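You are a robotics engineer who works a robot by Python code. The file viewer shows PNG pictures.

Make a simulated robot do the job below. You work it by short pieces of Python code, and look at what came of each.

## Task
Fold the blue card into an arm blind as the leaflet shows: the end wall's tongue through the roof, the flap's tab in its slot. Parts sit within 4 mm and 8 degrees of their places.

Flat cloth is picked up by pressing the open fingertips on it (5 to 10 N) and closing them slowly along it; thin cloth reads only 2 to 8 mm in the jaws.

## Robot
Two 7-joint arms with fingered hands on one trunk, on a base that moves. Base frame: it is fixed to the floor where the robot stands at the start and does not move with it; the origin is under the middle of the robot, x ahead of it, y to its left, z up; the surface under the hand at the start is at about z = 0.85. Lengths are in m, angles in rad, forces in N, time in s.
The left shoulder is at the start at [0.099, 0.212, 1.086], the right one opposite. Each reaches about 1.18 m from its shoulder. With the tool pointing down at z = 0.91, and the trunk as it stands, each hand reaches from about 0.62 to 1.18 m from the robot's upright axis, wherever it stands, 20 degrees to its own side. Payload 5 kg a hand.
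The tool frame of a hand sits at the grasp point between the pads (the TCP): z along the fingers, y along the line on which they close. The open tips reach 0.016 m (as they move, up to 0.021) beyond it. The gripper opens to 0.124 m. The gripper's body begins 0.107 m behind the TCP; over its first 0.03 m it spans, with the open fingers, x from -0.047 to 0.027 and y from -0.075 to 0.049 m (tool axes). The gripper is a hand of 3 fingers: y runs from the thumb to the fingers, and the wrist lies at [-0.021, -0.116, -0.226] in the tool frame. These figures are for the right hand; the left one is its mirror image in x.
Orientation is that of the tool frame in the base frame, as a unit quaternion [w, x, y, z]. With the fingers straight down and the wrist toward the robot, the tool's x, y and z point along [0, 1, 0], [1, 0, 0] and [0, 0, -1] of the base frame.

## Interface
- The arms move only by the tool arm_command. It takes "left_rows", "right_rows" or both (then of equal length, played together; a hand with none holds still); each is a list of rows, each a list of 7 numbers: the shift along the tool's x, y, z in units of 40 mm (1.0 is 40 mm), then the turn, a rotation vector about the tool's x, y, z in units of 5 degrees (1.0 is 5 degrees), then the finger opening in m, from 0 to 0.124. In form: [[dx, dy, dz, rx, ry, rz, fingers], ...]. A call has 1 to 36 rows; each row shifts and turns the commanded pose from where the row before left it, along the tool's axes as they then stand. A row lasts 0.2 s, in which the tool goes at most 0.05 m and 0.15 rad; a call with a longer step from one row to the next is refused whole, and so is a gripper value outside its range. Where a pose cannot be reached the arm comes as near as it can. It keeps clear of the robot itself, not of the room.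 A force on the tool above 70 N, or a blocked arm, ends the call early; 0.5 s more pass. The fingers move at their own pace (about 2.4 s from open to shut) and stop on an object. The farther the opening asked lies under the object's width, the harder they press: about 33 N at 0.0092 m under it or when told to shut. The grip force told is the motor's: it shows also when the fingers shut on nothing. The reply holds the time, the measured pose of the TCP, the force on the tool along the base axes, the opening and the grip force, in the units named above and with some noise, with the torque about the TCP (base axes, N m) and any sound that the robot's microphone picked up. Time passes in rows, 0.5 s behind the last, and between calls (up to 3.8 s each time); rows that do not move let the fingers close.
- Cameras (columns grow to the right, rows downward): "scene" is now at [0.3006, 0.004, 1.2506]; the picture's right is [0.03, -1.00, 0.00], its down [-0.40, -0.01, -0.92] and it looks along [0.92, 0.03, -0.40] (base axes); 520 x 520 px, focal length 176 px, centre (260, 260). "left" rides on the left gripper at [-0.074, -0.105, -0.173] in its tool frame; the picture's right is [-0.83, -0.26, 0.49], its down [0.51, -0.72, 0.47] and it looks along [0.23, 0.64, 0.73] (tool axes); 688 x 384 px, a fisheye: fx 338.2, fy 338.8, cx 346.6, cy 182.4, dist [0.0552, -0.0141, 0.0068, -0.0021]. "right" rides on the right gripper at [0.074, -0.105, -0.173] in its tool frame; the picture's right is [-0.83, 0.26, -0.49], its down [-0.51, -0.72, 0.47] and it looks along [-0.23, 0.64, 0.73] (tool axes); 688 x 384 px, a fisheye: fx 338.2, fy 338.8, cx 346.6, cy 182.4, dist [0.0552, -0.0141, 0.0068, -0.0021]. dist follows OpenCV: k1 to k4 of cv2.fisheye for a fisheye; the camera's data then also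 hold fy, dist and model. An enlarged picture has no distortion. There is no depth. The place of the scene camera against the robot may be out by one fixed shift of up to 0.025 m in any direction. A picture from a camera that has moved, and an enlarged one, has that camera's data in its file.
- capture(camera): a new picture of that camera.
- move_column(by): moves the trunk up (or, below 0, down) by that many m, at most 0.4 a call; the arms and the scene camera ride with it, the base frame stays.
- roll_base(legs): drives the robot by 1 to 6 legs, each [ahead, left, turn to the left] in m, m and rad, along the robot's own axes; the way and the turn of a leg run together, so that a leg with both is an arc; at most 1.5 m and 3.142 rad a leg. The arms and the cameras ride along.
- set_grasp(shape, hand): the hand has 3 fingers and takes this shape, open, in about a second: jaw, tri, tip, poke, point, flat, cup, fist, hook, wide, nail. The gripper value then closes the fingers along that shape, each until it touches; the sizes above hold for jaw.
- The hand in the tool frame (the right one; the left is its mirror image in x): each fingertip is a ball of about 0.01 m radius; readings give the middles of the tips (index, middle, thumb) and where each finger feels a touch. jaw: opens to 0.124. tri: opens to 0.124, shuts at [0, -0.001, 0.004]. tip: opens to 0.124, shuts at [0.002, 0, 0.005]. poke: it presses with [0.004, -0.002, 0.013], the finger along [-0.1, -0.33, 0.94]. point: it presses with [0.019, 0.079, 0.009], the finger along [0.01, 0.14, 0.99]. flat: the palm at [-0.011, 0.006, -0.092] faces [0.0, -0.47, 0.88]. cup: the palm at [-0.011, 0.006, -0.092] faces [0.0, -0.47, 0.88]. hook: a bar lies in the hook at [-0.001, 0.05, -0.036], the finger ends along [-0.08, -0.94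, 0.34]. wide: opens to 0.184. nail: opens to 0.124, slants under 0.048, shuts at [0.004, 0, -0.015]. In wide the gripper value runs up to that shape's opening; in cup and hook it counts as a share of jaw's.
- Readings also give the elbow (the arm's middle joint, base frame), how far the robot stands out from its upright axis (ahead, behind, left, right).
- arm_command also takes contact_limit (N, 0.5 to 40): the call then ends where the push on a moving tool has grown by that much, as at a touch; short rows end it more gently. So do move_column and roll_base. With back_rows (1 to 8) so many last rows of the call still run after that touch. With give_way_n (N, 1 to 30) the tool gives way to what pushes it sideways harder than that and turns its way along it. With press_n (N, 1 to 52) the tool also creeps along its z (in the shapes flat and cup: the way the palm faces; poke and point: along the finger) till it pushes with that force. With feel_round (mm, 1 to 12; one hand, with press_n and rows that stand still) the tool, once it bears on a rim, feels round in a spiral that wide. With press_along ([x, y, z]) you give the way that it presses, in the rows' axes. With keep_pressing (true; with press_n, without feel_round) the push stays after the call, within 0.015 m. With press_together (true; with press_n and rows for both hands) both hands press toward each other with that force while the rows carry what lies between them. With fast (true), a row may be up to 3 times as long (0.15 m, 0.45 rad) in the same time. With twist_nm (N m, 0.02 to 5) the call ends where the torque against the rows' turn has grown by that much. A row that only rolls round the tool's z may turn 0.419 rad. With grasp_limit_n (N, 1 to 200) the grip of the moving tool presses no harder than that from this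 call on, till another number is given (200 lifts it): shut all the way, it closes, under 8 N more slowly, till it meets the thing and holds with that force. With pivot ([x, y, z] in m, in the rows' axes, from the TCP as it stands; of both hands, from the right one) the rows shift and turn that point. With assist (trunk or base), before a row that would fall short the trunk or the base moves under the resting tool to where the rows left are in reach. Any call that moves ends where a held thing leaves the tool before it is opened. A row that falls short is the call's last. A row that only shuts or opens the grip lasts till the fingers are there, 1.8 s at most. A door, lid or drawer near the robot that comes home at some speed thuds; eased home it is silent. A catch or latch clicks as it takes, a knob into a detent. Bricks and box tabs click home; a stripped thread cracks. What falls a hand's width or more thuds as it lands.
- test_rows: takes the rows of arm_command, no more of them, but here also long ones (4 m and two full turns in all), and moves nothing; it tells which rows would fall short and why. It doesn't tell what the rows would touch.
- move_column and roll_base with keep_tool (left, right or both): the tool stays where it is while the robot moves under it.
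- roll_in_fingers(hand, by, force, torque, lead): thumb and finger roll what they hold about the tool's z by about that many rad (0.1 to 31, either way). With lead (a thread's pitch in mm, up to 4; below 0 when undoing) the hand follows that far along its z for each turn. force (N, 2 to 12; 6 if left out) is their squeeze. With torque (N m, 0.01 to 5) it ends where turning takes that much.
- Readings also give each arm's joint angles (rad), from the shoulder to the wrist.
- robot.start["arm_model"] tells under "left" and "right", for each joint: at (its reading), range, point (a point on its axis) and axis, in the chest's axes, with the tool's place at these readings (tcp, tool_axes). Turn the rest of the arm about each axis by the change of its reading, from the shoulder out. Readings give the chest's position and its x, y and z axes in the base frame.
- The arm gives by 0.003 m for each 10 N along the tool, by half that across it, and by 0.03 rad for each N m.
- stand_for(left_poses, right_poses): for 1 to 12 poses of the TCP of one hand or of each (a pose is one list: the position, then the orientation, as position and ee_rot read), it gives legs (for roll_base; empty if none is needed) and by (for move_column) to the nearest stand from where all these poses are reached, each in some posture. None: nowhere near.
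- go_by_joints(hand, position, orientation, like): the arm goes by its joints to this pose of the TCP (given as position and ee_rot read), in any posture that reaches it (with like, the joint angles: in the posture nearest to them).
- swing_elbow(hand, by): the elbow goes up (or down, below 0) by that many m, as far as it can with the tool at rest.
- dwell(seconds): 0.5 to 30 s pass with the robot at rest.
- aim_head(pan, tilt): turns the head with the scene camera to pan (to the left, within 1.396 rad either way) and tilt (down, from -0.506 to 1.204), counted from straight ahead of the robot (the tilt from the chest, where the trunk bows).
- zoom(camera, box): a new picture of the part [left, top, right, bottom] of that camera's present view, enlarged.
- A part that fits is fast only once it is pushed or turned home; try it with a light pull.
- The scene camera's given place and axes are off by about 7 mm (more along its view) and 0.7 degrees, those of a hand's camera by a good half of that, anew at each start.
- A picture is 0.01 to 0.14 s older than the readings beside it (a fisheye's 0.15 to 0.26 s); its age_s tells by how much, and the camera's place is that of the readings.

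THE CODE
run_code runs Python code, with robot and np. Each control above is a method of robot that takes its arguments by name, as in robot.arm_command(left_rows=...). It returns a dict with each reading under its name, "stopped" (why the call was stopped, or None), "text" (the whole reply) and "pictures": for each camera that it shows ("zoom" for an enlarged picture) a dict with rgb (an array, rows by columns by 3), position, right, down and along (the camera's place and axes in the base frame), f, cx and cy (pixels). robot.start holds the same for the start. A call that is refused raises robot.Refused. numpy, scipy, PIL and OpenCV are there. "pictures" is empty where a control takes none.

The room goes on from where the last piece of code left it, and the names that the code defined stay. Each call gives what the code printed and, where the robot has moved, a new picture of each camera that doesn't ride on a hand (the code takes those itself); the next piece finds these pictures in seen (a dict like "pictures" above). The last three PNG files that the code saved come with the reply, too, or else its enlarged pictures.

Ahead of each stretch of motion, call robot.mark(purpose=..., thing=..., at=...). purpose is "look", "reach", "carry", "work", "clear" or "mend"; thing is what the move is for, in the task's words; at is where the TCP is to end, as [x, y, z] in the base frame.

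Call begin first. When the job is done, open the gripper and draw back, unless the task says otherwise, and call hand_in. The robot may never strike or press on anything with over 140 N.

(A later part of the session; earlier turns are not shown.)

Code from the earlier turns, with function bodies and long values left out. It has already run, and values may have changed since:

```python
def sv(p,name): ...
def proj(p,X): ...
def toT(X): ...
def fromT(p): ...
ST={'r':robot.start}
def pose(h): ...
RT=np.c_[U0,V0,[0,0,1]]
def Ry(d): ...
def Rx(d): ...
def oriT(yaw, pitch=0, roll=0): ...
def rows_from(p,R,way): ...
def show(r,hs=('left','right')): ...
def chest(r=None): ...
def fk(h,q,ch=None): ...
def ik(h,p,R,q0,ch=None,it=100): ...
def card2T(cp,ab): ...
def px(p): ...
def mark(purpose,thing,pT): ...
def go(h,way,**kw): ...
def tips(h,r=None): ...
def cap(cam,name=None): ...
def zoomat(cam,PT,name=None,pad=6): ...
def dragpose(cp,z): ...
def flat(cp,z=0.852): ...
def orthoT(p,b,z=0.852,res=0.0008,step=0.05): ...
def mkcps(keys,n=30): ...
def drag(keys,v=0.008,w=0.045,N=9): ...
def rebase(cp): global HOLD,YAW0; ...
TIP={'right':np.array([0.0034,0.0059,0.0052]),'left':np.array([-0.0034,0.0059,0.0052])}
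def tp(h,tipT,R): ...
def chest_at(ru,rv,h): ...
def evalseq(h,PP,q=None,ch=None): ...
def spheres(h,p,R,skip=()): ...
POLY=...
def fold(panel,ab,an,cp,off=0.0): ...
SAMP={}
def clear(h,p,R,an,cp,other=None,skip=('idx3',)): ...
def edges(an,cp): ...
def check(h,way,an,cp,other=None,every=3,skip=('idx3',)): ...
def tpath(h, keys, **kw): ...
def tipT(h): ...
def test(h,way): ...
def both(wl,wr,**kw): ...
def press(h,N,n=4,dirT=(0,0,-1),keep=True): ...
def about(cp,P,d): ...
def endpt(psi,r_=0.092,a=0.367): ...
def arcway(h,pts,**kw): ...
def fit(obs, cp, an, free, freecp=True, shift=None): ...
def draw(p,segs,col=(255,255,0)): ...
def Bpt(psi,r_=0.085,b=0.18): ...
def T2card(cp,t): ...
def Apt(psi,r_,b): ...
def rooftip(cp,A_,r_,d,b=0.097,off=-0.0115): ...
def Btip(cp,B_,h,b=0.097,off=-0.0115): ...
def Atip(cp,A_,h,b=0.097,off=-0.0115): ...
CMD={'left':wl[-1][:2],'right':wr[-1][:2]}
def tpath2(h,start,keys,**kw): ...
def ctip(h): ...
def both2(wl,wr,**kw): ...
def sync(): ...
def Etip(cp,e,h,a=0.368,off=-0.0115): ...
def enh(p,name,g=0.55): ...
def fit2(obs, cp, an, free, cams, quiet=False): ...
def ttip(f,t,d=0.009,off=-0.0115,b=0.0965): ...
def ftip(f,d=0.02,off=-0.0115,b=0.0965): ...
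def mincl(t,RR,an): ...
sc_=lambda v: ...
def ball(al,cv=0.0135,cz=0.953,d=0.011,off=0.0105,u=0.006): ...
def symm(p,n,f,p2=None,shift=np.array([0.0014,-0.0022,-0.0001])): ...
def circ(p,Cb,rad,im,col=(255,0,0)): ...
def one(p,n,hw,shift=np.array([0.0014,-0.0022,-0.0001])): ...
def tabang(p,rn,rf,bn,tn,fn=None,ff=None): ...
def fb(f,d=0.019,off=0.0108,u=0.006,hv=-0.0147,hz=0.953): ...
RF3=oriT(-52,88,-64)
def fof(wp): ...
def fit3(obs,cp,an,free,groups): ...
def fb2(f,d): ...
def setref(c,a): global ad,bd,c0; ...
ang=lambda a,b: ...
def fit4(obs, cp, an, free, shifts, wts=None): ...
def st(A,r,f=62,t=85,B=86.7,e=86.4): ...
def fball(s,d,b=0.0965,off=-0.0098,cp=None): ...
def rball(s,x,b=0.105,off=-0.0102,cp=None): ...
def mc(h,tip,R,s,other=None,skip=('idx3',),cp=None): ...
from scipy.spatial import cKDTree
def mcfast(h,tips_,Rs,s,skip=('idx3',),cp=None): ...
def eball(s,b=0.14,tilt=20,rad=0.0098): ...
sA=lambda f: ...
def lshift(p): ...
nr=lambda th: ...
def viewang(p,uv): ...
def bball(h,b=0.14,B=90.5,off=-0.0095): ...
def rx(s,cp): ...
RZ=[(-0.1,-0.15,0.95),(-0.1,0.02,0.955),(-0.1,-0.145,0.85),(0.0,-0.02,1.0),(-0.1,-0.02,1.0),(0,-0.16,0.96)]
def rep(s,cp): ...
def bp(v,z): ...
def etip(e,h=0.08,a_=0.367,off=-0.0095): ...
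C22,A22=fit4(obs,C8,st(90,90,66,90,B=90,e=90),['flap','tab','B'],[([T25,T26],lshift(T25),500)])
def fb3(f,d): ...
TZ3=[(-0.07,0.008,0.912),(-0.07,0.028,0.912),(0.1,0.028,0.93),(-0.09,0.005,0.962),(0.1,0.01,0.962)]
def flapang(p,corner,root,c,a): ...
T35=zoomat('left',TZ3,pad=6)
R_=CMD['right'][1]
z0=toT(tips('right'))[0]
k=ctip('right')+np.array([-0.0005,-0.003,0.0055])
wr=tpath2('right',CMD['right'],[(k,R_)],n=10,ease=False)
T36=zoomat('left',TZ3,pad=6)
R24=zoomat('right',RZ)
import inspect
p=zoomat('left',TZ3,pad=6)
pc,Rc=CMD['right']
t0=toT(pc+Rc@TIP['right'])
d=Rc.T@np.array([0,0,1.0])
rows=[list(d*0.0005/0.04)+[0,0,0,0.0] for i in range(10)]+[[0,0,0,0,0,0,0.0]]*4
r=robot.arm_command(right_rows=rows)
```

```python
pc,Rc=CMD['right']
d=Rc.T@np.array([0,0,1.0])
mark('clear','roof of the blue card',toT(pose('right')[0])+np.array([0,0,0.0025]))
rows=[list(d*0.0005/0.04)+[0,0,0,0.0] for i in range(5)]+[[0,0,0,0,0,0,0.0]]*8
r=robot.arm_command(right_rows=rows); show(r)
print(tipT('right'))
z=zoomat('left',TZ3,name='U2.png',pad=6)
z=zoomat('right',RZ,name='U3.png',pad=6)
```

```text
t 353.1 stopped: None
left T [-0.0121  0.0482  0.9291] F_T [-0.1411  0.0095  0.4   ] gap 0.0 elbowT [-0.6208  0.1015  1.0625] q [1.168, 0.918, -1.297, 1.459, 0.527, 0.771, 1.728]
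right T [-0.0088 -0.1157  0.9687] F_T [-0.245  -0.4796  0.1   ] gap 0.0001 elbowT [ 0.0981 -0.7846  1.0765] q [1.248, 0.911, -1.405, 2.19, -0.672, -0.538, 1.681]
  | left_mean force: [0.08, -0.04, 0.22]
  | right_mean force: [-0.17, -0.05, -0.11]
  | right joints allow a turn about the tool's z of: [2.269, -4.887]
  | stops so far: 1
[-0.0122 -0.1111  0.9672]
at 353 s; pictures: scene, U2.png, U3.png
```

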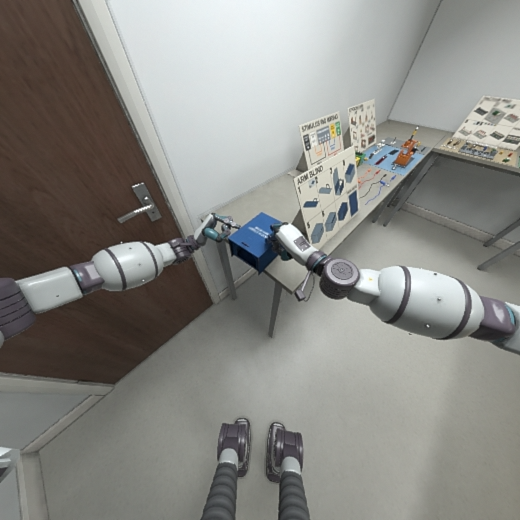

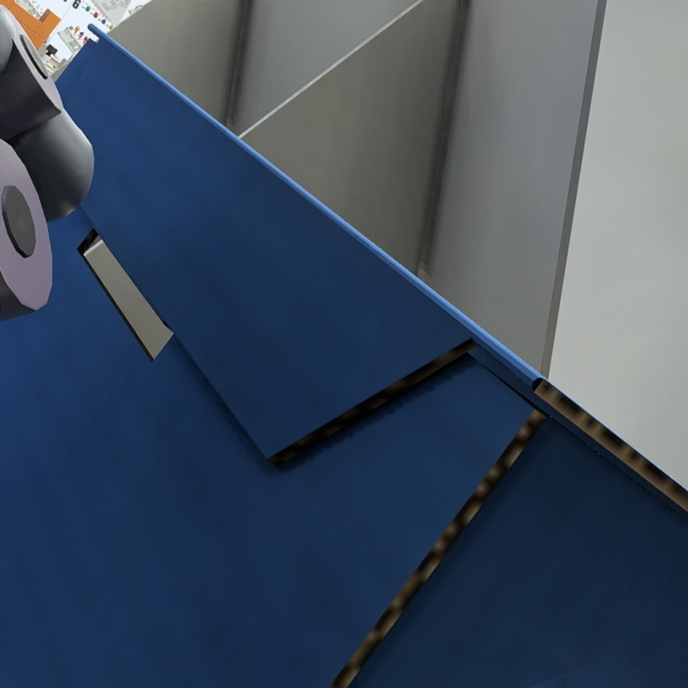

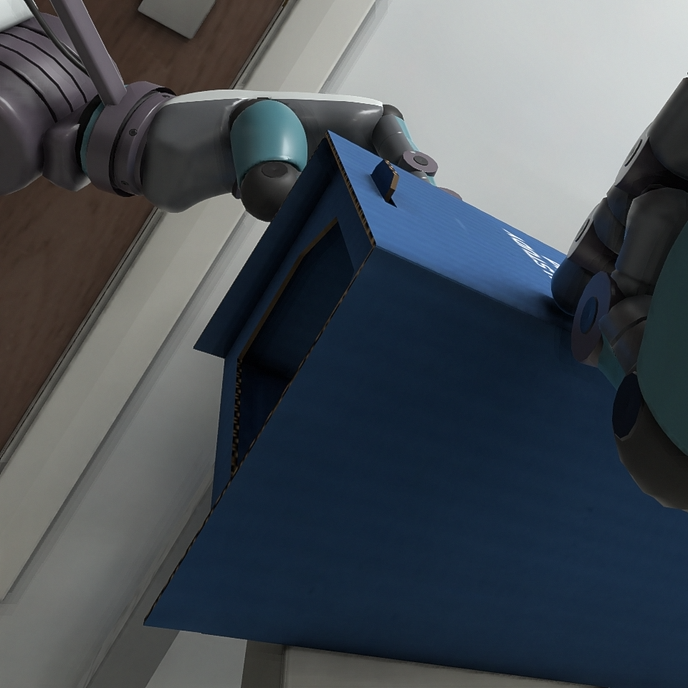

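```python
zA=z0=zoomat('left',TZ3,pad=6)
r=robot.dwell(seconds=3.0); show(r)
zB=zoomat('left',TZ3,name='U4.png',pad=6)
a=np.asarray(zA['rgb']).astype(float); b=np.asarray(zB['rgb']).astype(float)
print(a.shape,b.shape,np.abs(a-b).mean())
z=zoomat('right',RZ,name='U5.png',pad=6)
```

```text
t 356.1 stopped: None
left T [-0.0121  0.0482  0.9291] F_T [0.1697 0.4138 0.1   ] gap 0.0 elbowT [-0.6208  0.1015  1.0625] q [1.168, 0.918, -1.297, 1.459, 0.527, 0.771, 1.728]
right T [-0.0088 -0.1157  0.9686] F_T [ 0.5177  0.3194 -0.1   ] gap 0.0001 elbowT [ 0.0981 -0.7846  1.0765] q [1.248, 0.911, -1.405, 2.19, -0.672, -0.538, 1.681]
  | left_mean force: [0.14, 0.0, -0.01]
  | right_mean force: [-0.02, 0.08, -0.04]
  | stops so far: 1
(688, 688, 3) (688, 688, 3) 1.5141651737425637
at 356 s; pictures: scene, U4.png, U5.png
```

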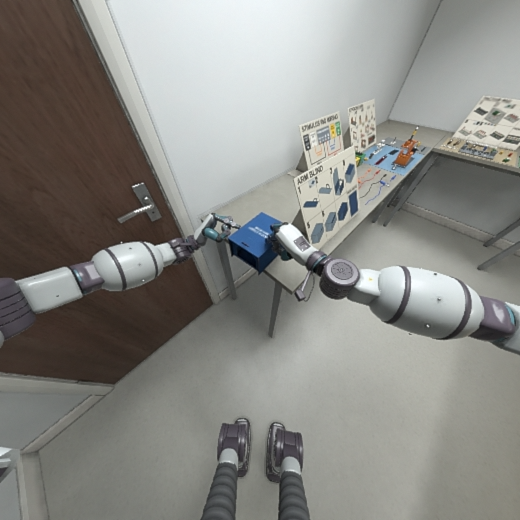

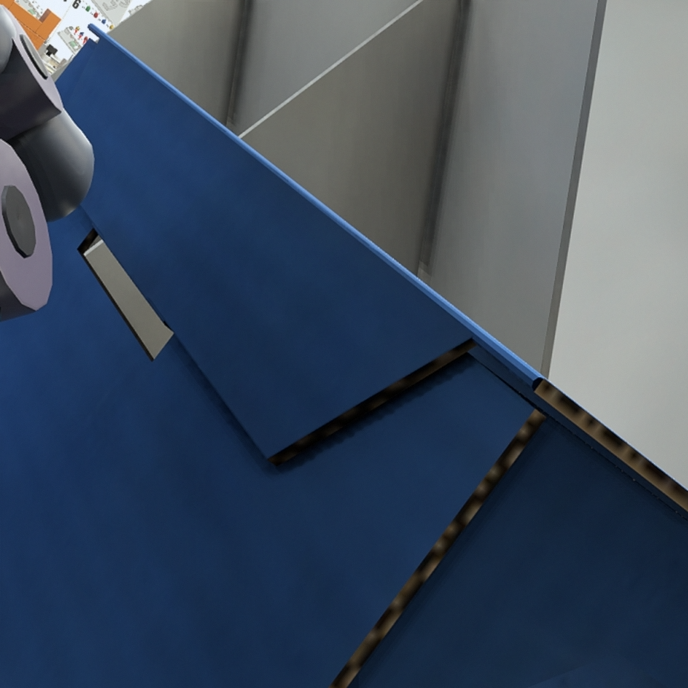

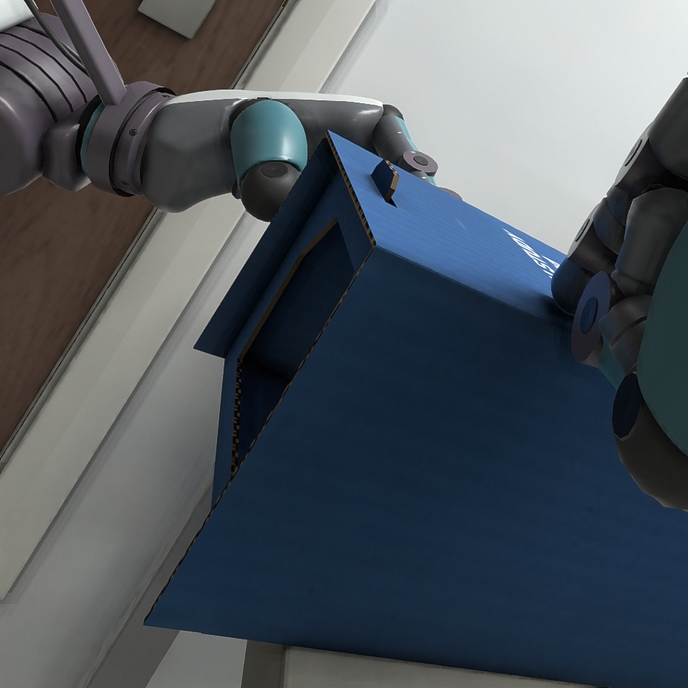

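```python
print(TIP)
for h in ('left','right'):
    p,R=pose(h)
    s=1 if h=='right' else -1
    print(h,'tcp',toT(p),'wrist',toT(p+R@np.array([-0.021*s,-0.116,-0.226])),'cam',toT(p+R@np.array([0.074*s,-0.105,-0.173])))
    print((RT.T@R).round(3))
print((RT.T@oriT(80,50)).round(3))
print((RT.T@CMD['right'][1]).round(3))
```

```text
{'right': array([0.0041, 0.0013, 0.004 ]), 'left': array([-0.0049,  0.0016,  0.0042])}
left tcp [-0.0121  0.0482  0.9291] wrist [-0.2275  0.1702  0.8682] cam [-0.218   0.1058  0.956 ]
[[ 0.326  0.718  0.615]
 [ 0.301  0.538 -0.788]
 [-0.896  0.442 -0.041]]
right tcp [-0.0088 -0.1157  0.9686] wrist [-0.0317 -0.3642  1.0202] cam [-0.1168 -0.3002  0.9956]
[[-0.985  0.111  0.136]
 [ 0.175  0.618  0.766]
 [ 0.001  0.778 -0.628]]
[[-0.985  0.112  0.133]
 [ 0.174  0.633  0.754]
 [ 0.     0.766 -0.643]]
[[-0.985  0.108  0.135]
 [ 0.172  0.613  0.771]
 [ 0.001  0.783 -0.622]]
at 356 s; pictures: none, as the robot has not moved
```

```python
print(C22,A22)
sync()
RL_end=oriT(-28,80,-55)
wl=tpath2('left',CMD['left'],[((-0.022,0.060,0.940),RF3),((-0.075,0.075,0.975),oriT(-42,85,-60)),((-0.15,0.075,1.03),RL_end)],v=0.03,w=0.09)
Rr=CMD['right'][1]
wr=tpath2('right',CMD['right'],[((-0.013,-0.114,0.985),Rr),((-0.022,-0.150,1.04),oriT(80,50)),((-0.04,-0.19,1.085),oriT(78,52))],v=0.03,w=0.09)
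n=max(len(wl),len(wr)); print(len(wl),len(wr))
wl=tpath2('left',CMD['left'],[((-0.022,0.060,0.940),RF3),((-0.075,0.075,0.975),oriT(-42,85,-60)),((-0.15,0.075,1.03),RL_end)],n=n+1)
wr=tpath2('right',CMD['right'],[((-0.013,-0.114,0.985),Rr),((-0.022,-0.150,1.04),oriT(80,50)),((-0.04,-0.19,1.085),oriT(78,52))],n=n+1)
print('left'); check('left',wl,A22,C22,every=1,skip=())
print('right'); check('right',wr,A22,C22,every=1,skip=())
t=robot.test_rows(left_rows=rows_from(*CMD['left'],wl),right_rows=rows_from(*CMD['right'],wr)); print(t['text'])
for h,w in (('left',wl),('right',wr)):
    p,R,_=w[-1]; s=1 if h=='right' else -1
    print(h,'tcp',toT(p),'wrist',toT(p+R@np.array([-0.021*s,-0.116,-0.226])),'cam',toT(p+R@np.array([0.074*s,-0.105,-0.173])))
```

```text
[ 0.0087 -0.0557 90.1878] {'A': 90, 'roof': 90, 'flap': np.float64(64.94248470630096), 'tab': np.float64(94.30899216580923), 'B': np.float64(88.54390963703295), 'end': 90}
8 7
left
0 [-0.016  0.053  0.937] {'B': (29, 'idx3'), 'roof': (31, 'idx3'), 'flap': (17, 'idx3'), 'tab': (17, 'idx3'), 'end': (37, 'th1')}
1 [-0.028  0.065  0.944] {'B': (41, 'idx3'), 'roof': (40, 'idx3'), 'flap': (31, 'idx3'), 'tab': (33, 'idx3')}
2 [-0.047  0.072  0.956] {'flap': (43, 'idx3')}
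right
0 [-0.012 -0.112  0.976] {'A': (20, 'idx3'), 'roof': (15, 'idx3')}
1 [-0.014 -0.116  0.991] {'A': (32, 'idx3'), 'roof': (30, 'idx3')}
every row is in reach
left fingertips at the last pose, as now bent (base frame): [[0.586, 0.301, 1.032], [0.569, 0.361, 1.024], [0.561, 0.348, 1.04]]
right fingertips at the last pose, as now bent (base frame): [[0.497, 0.027, 1.085], [0.466, -0.017, 1.119], [0.458, 0.002, 1.113]]
left tcp [-0.1537  0.0787  1.0259] wrist [-0.402   0.1167  0.9827] cam [-0.3644  0.0452  1.0563]
right tcp [-0.0368 -0.1947  1.0864] wrist [-0.0681 -0.4431  1.1342] cam [-0.151  -0.3759  1.1102]
at 356 s; pictures: scene
```

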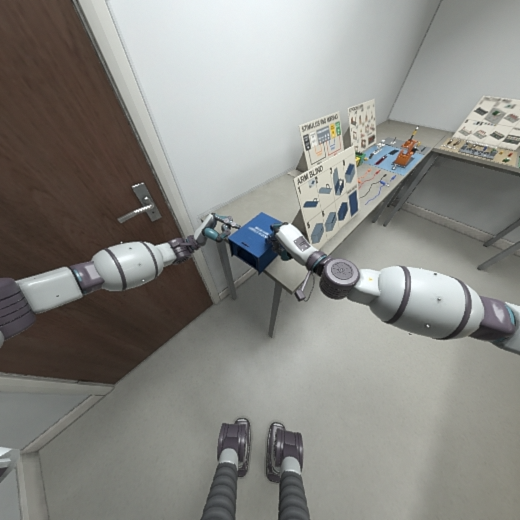

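```python
r=ST['r']
am=robot.start['arm_model']['left']
print(type(am), am if not isinstance(am,dict) else list(am.keys()))
try:
    cpz=np.array(r['chest position']); cax=np.array(r['chest axes'])
    J=am['joints'] if isinstance(am,dict) and 'joints' in am else am
    for j in J: print(j, )
except Exception as e: print(e)
```

```text
<class 'dict'> ['at', 'range', 'point', 'axis', 'slides', 'tcp', 'tool_axes']
at
range
point
axis
slides
tcp
tool_axes
at 356 s; pictures: none, as the robot has not moved
```

```python
P=np.array(am['point']); print(P)
cpz=np.array(r['chest position']); cax=np.array(r['chest axes'])
S=cpz+cax.T@P[1]; S_T=toT(S); E=toT(np.array(r['left_elbow']))
p,R=pose('left'); W0=toT(p+R@np.array([0.021,-0.116,-0.226]))
print('shoulder',S_T,'elbow',E,'wrist',W0)
L1=np.linalg.norm(E-S_T); L2=np.linalg.norm(W0-E); print(L1,L2)
Ec=E.copy()
for p,R,_ in wl:
    W=toT(p+R@np.array([0.021,-0.116,-0.226])); d=np.linalg.norm(W-S_T); a=(W-S_T)/d
    x=(L1**2-L2**2+d*d)/(2*d); rr=np.sqrt(max(L1**2-x*x,0)); c=S_T+a*x
    e=Ec-c; e-=a*(e@a); e/=np.linalg.norm(e); Ec=c+rr*e
    ev=np.array([0,1.,0]); ev-=a*(ev@a); vmax=c[1]+rr*np.linalg.norm(ev)
    print(W,'elbow',Ec,'vmax',round(vmax,3))
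```

```text
[[0.02   0.1279 0.    ]
 [0.02   0.2117 0.    ]
 [0.1304 0.3028 0.0106]
 [0.3937 0.5045 0.0691]
 [0.393  0.443  0.2013]
 [0.3336 0.2787 0.4456]
 [0.3862 0.2788 0.4296]]
shoulder [-0.5793 -0.3206  1.2838] elbow [-0.6208  0.1015  1.0625] wrist [-0.2275  0.1702  0.8682]
0.4784884927208458 0.44397681536378264
[-0.2337  0.1786  0.8705] elbow [-0.6257  0.1019  1.0642] vmax 0.148
[-0.2489  0.1857  0.8784] elbow [-0.6409  0.1026  1.0694] vmax 0.151
[-0.2746  0.1805  0.893 ] elbow [-0.6697  0.1026  1.0798] vmax 0.155
[-0.3015  0.1707  0.9088] elbow [-0.6999  0.1007  1.0918] vmax 0.157
[-0.326   0.1608  0.9254] elbow [-0.7276  0.0971  1.1037] vmax 0.158
[-0.3499  0.1496  0.9428] elbow [-0.7545  0.0918  1.116 ] vmax 0.157
[-0.3731  0.1366  0.9601] elbow [-0.7805  0.0848  1.1288] vmax 0.154
[-0.3922  0.124   0.9748] elbow [-0.8017  0.0778  1.1399] vmax 0.151
[-0.402   0.1167  0.9827] elbow [-0.8126  0.0736  1.1459] vmax 0.149
at 356 s; pictures: none, as the robot has not moved
```

```python
mark('clear','the folded arm blind',toT(wr[-1][0]))
r=both2(wl,wr)
BX=[(u,v,z) for u in(-0.10,0.12) for v in(-0.14,0.03) for z in(0.85,0.975)]
z1=zoomat('scene',BX,name='U6.png',pad=3)
z2=zoomat('left',BX,name='U7.png',pad=3)
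z3=zoomat('right',BX,name='U8.png',pad=3)
```

```text
t 359.1 stopped: None
left T [-0.1571  0.0777  1.0274] F_T [-0.2545 -0.6207 -0.7   ] gap 0.0 elbowT [-0.814   0.0813  1.1617] q [0.709, 1.333, -0.857, 2.002, 1.169, 0.572, 0.918]
right T [-0.0371 -0.1955  1.0863] F_T [ 0.3385 -0.2355  0.3   ] gap 0.0001 elbowT [ 0.1015 -0.8529  1.155 ] q [1.4, 1.114, -1.417, 2.499, -0.438, -0.672, 1.585]
  | left joints allow a turn about the tool's z of: [5.061, -0.698]
  | right joints allow a turn about the tool's z of: [0.0, -4.189]
  | stops so far: 1
left meas-cmd [-0.0034 -0.001   0.0015] tip [-0.1533  0.0746  1.0318] 
right meas-cmd [-0.0003 -0.0007 -0.0001] tip [-0.0401 -0.1912  1.0842]
at 359 s; pictures: scene, U6.png, U7.png, U8.png
```

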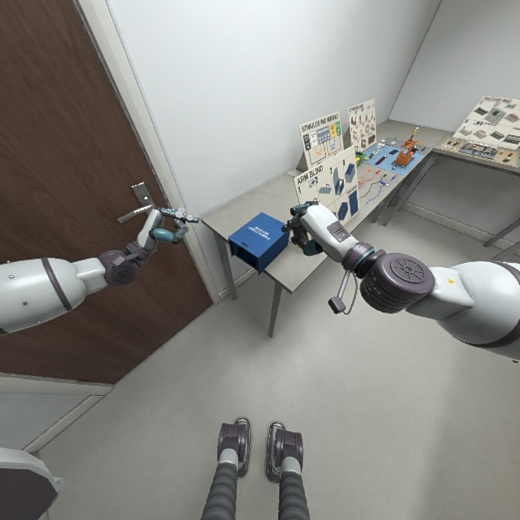

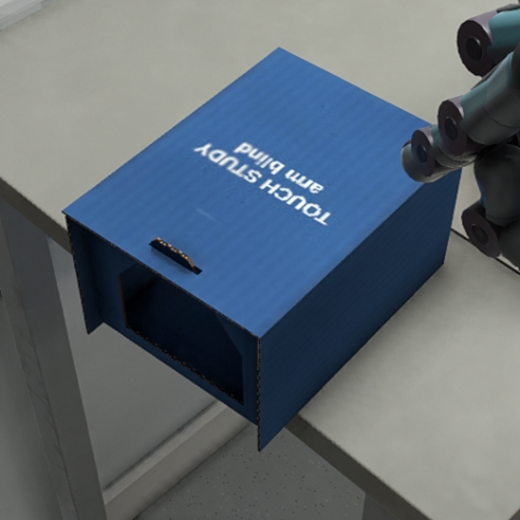

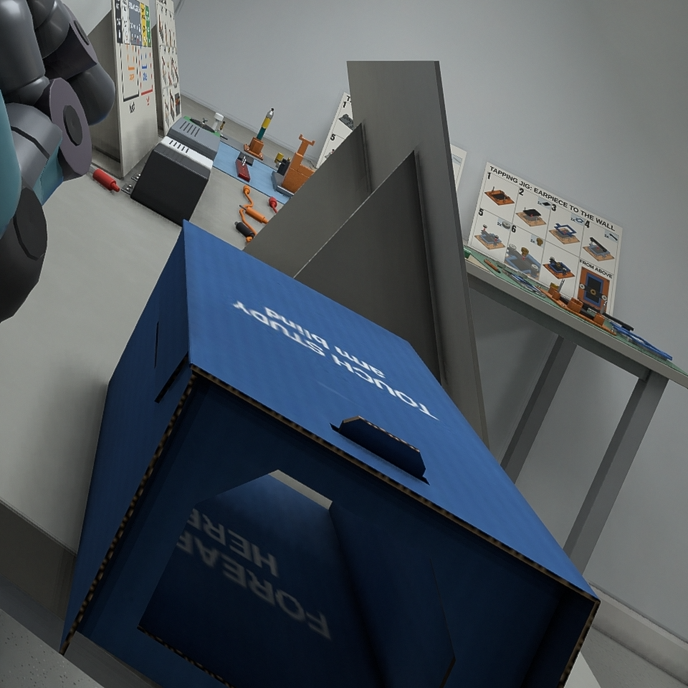

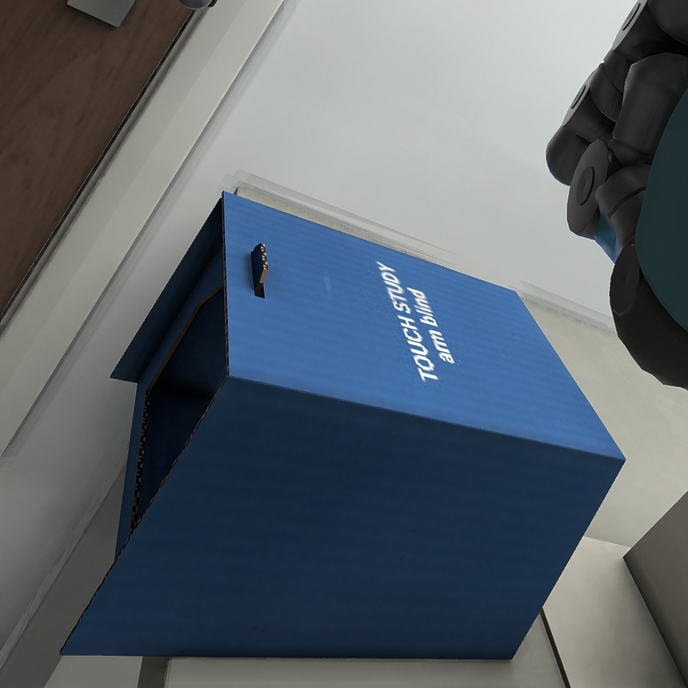

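```python
for k in POLY: print(k,np.round(np.array(POLY[k]),4).tolist())
zl=robot.zoom(camera='scene',box=[285,140,370,245])['pictures']['zoom']; sv(zl,'U9.png')
```

```text
floor [[0.245, 0.0], [0.384, 0.0], [0.384, 0.179], [0.245, 0.179]]
B [[0.384, 0.0], [0.4865, 0.0], [0.4865, 0.193], [0.384, 0.193]]
A [[0.1425, 0.0], [0.245, 0.0], [0.245, 0.193], [0.1425, 0.193]]
roof [[0.0, 0.0], [0.1425, 0.0], [0.1425, 0.193], [0.0, 0.193]]
flap [[0.0, 0.013], [0.0, 0.18], [-0.0295, 0.163], [-0.0295, 0.03]]
tab [[-0.0295, 0.074], [-0.0295, 0.119], [-0.0345, 0.1192], [-0.043, 0.115], [-0.043, 0.078], [-0.0345, 0.0738]]
end [[0.2475, 0.179], [0.383, 0.179], [0.383, 0.281], [0.33, 0.281], [0.33, 0.287], [0.327, 0.2905], [0.304, 0.2905], [0.301, 0.287], [0.301, 0.281], [0.2475, 0.281]]
at 359 s; pictures: U9.png
```

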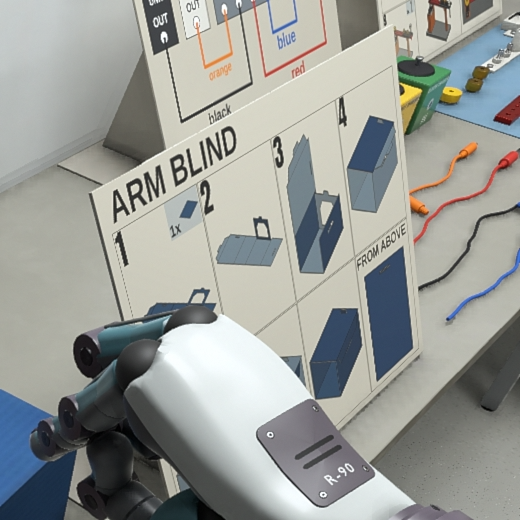

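```python
obs=[(z1,(63,212),'roof',(0,0.193),0),(z1,(259,337),'roof',(0.1425,0.193),0),(z1,(279,47),'roof',(0,0),0),
(z1,(259,452),'A',(0.245,0.193),0),(z1,(445,264),'A',(0.245,0),0),(z1,(88,334),'B',(0.384,0.193),0),
(z3,(223,191),'roof',(0,0.193),0),(z3,(229,377),'roof',(0.1425,0.193),0),(z3,(516,291),'roof',(0,0),0),(z3,(625,460),'roof',(0.1425,0),0),
(z3,(61,655),'A',(0.245,0.193),0),(z3,(513,659),'A',(0.245,0),0),(z3,(111,377),'B',(0.384,0.193),0),
(z2,(190,364),'roof',(0,0.193),0),(z2,(185,219),'roof',(0,0),0),(z2,(599,600),'roof',(0.1425,0.193),0),(z2,(405,340),'roof',(0.1425,0),0),
(z2,(63,652),'B',(0.384,0.193),0),(z2,(108,383),'B',(0.384,0),0),(z2,(196,378),'B',(0.4865,0.193),0),(z2,(156,403),'flap',(-0.0295,0.163),0),
(z2,(356,416),'end',(0.327,0.2905),0),(z2,(419,450),'end',(0.304,0.2905),0),(z3,(263,243),'end',(0.327,0.2905),0),(z3,(266,272),'end',(0.304,0.2905),0)]
CF,AF=fit4(obs,[0.01,-0.057,94.5],st(90,90,89,90,B=90,e=90),['A','roof','B','flap','end'],[([z1],[0,0,0],0.5),([z2],[0,0,0],1.0),([z3],[0,0,0],1.0)])
print('floor corners',fold('floor',POLY['floor'],AF,CF).round(3))
from PIL import Image,ImageDraw
p=cap('left'); c=proj(p,fromT(fold('flap',POLY['flap'],AF,CF)))
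print(c)
zf=zoomat('left',np.r_[fold('flap',POLY['flap'],AF,CF),fold('B',[(0.44,0.05),(0.44,0.15)],AF,CF)],pad=6)
enh(zf,'U10.png',0.6)
```

```text
cp [ 0.0103 -0.0548 94.7004] {'A': 89.8, 'roof': 89.3, 'flap': 93.2, 'tab': 90.0, 'B': 90.5, 'end': 89.6} dshift [[1.8, -3.8, 16.2], [-0.1, 2.6, 1.2], [-0.5, -1.6, 4.5]] res [1.  1.5 0.3 0.7 1.4 0.7 0.1 0.7 0.4 0.5 0.9 1.3 0.1 0.5 2.  0.6 1.5 0.6 1.5 1.2 1.  0.6 0.7 0.9 0.1]
floor corners [[ 0.112 -0.116  0.851]
 [ 0.101  0.022  0.851]
 [-0.078  0.008  0.851]
 [-0.066 -0.131  0.851]]
[[391.2135 306.3919]
 [393.1575 354.5328]
 [379.1503 373.9443]
 [381.7944 329.5045]]
at 359 s; pictures: U10.png
```

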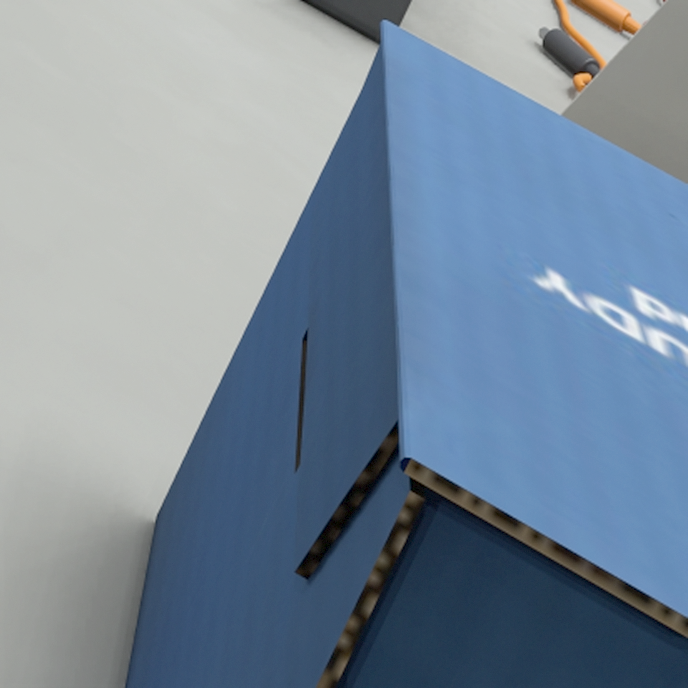

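```python
for h in ('left','right'):
    p,R=pose(h)
    s=1 if h=='right' else -1
    pts=np.array([[x*s,y,z] for x in(-0.037,0.031) for y in(-0.083,0.091) for z in(-0.159,0.015)])
    W=toT(p+pts@R.T)
    box=np.vstack([fold(k,SAMP[k],AF,CF) for k in POLY])
    print(h,'min dist of open-hand box corners to blind',cKDTree(box).query(W)[0].min().round(3),'max v',W[:,1].max().round(3),'max u',W[:,0].max().round(3))
for h in ('right','left'):
    mark('clear','open the '+h+' hand',toT(pose(h)[0]))
    r=robot.set_grasp(shape='jaw',hand=h); show(r)
z1b=zoomat('scene',BX,name='U11.png',pad=3)
zf2=zoomat('left',np.r_[fold('flap',POLY['flap'],AF,CF),fold('B',[(0.44,0.05),(0.44,0.15)],AF,CF),fold('end',POLY['end'][4:8],AF,CF)],pad=6)
enh(zf2,'U12.png',0.6)
```

```text
left min dist of open-hand box corners to blind 0.09 max v 0.234 max u -0.096
right min dist of open-hand box corners to blind 0.112 max v -0.123 max u 0.013
t 360.0 stopped: None
left T [-0.1571  0.0777  1.0274] F_T [-0.2069  0.0848 -0.5   ] gap 0.0 elbowT [-0.814   0.0813  1.1617] q [0.709, 1.335, -0.857, 2.002, 1.169, 0.572, 0.918]
right T [-0.037  -0.1954  1.0863] F_T [-0.9219 -0.0087  0.5   ] gap 0.1139 elbowT [ 0.1015 -0.8529  1.155 ] q [1.4, 1.114, -1.417, 2.499, -0.438, -0.672, 1.585]
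  | stops so far: 1
t 360.9 stopped: None
left T [-0.1571  0.0776  1.0274] F_T [ 0.0658 -0.0753  0.3   ] gap 0.1148 elbowT [-0.814   0.0813  1.1617] q [0.709, 1.333, -0.857, 2.002, 1.168, 0.572, 0.918]
right T [-0.037  -0.1955  1.0862] F_T [0.1229 0.7713 0.1   ] gap 0.1164 elbowT [ 0.1015 -0.8529  1.155 ] q [1.4, 1.114, -1.417, 2.499, -0.438, -0.672, 1.585]
  | stops so far: 1
at 361 s; pictures: scene, U11.png, U12.png
```

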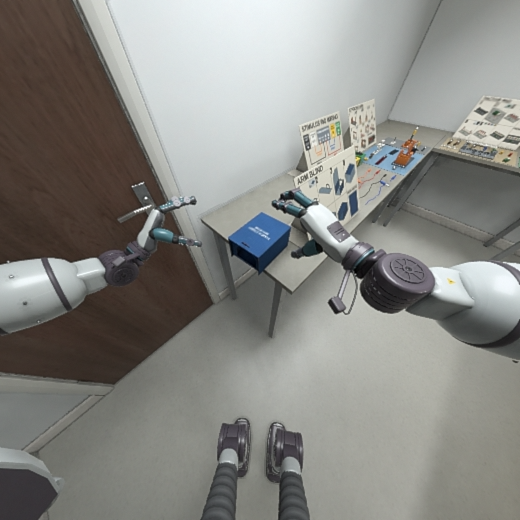

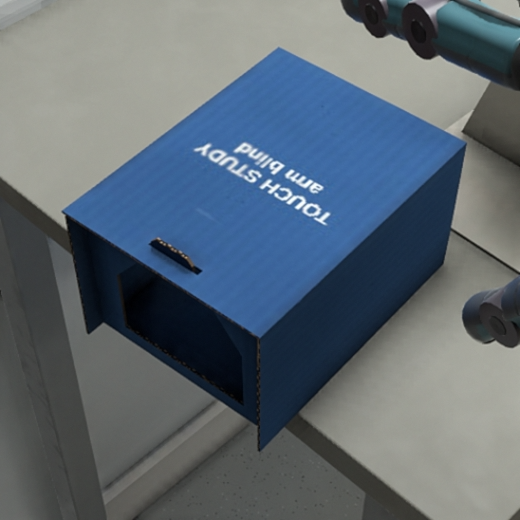

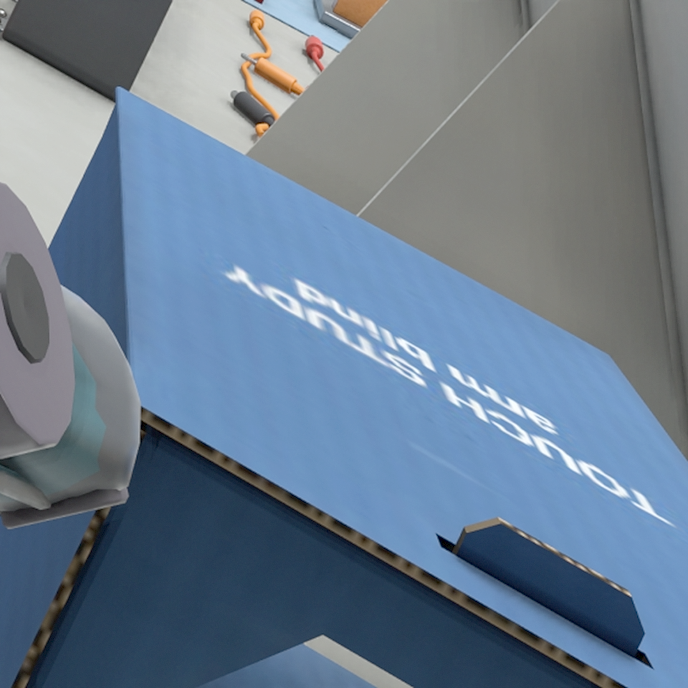

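Request:
hand_in()

```text
Handed in.
```

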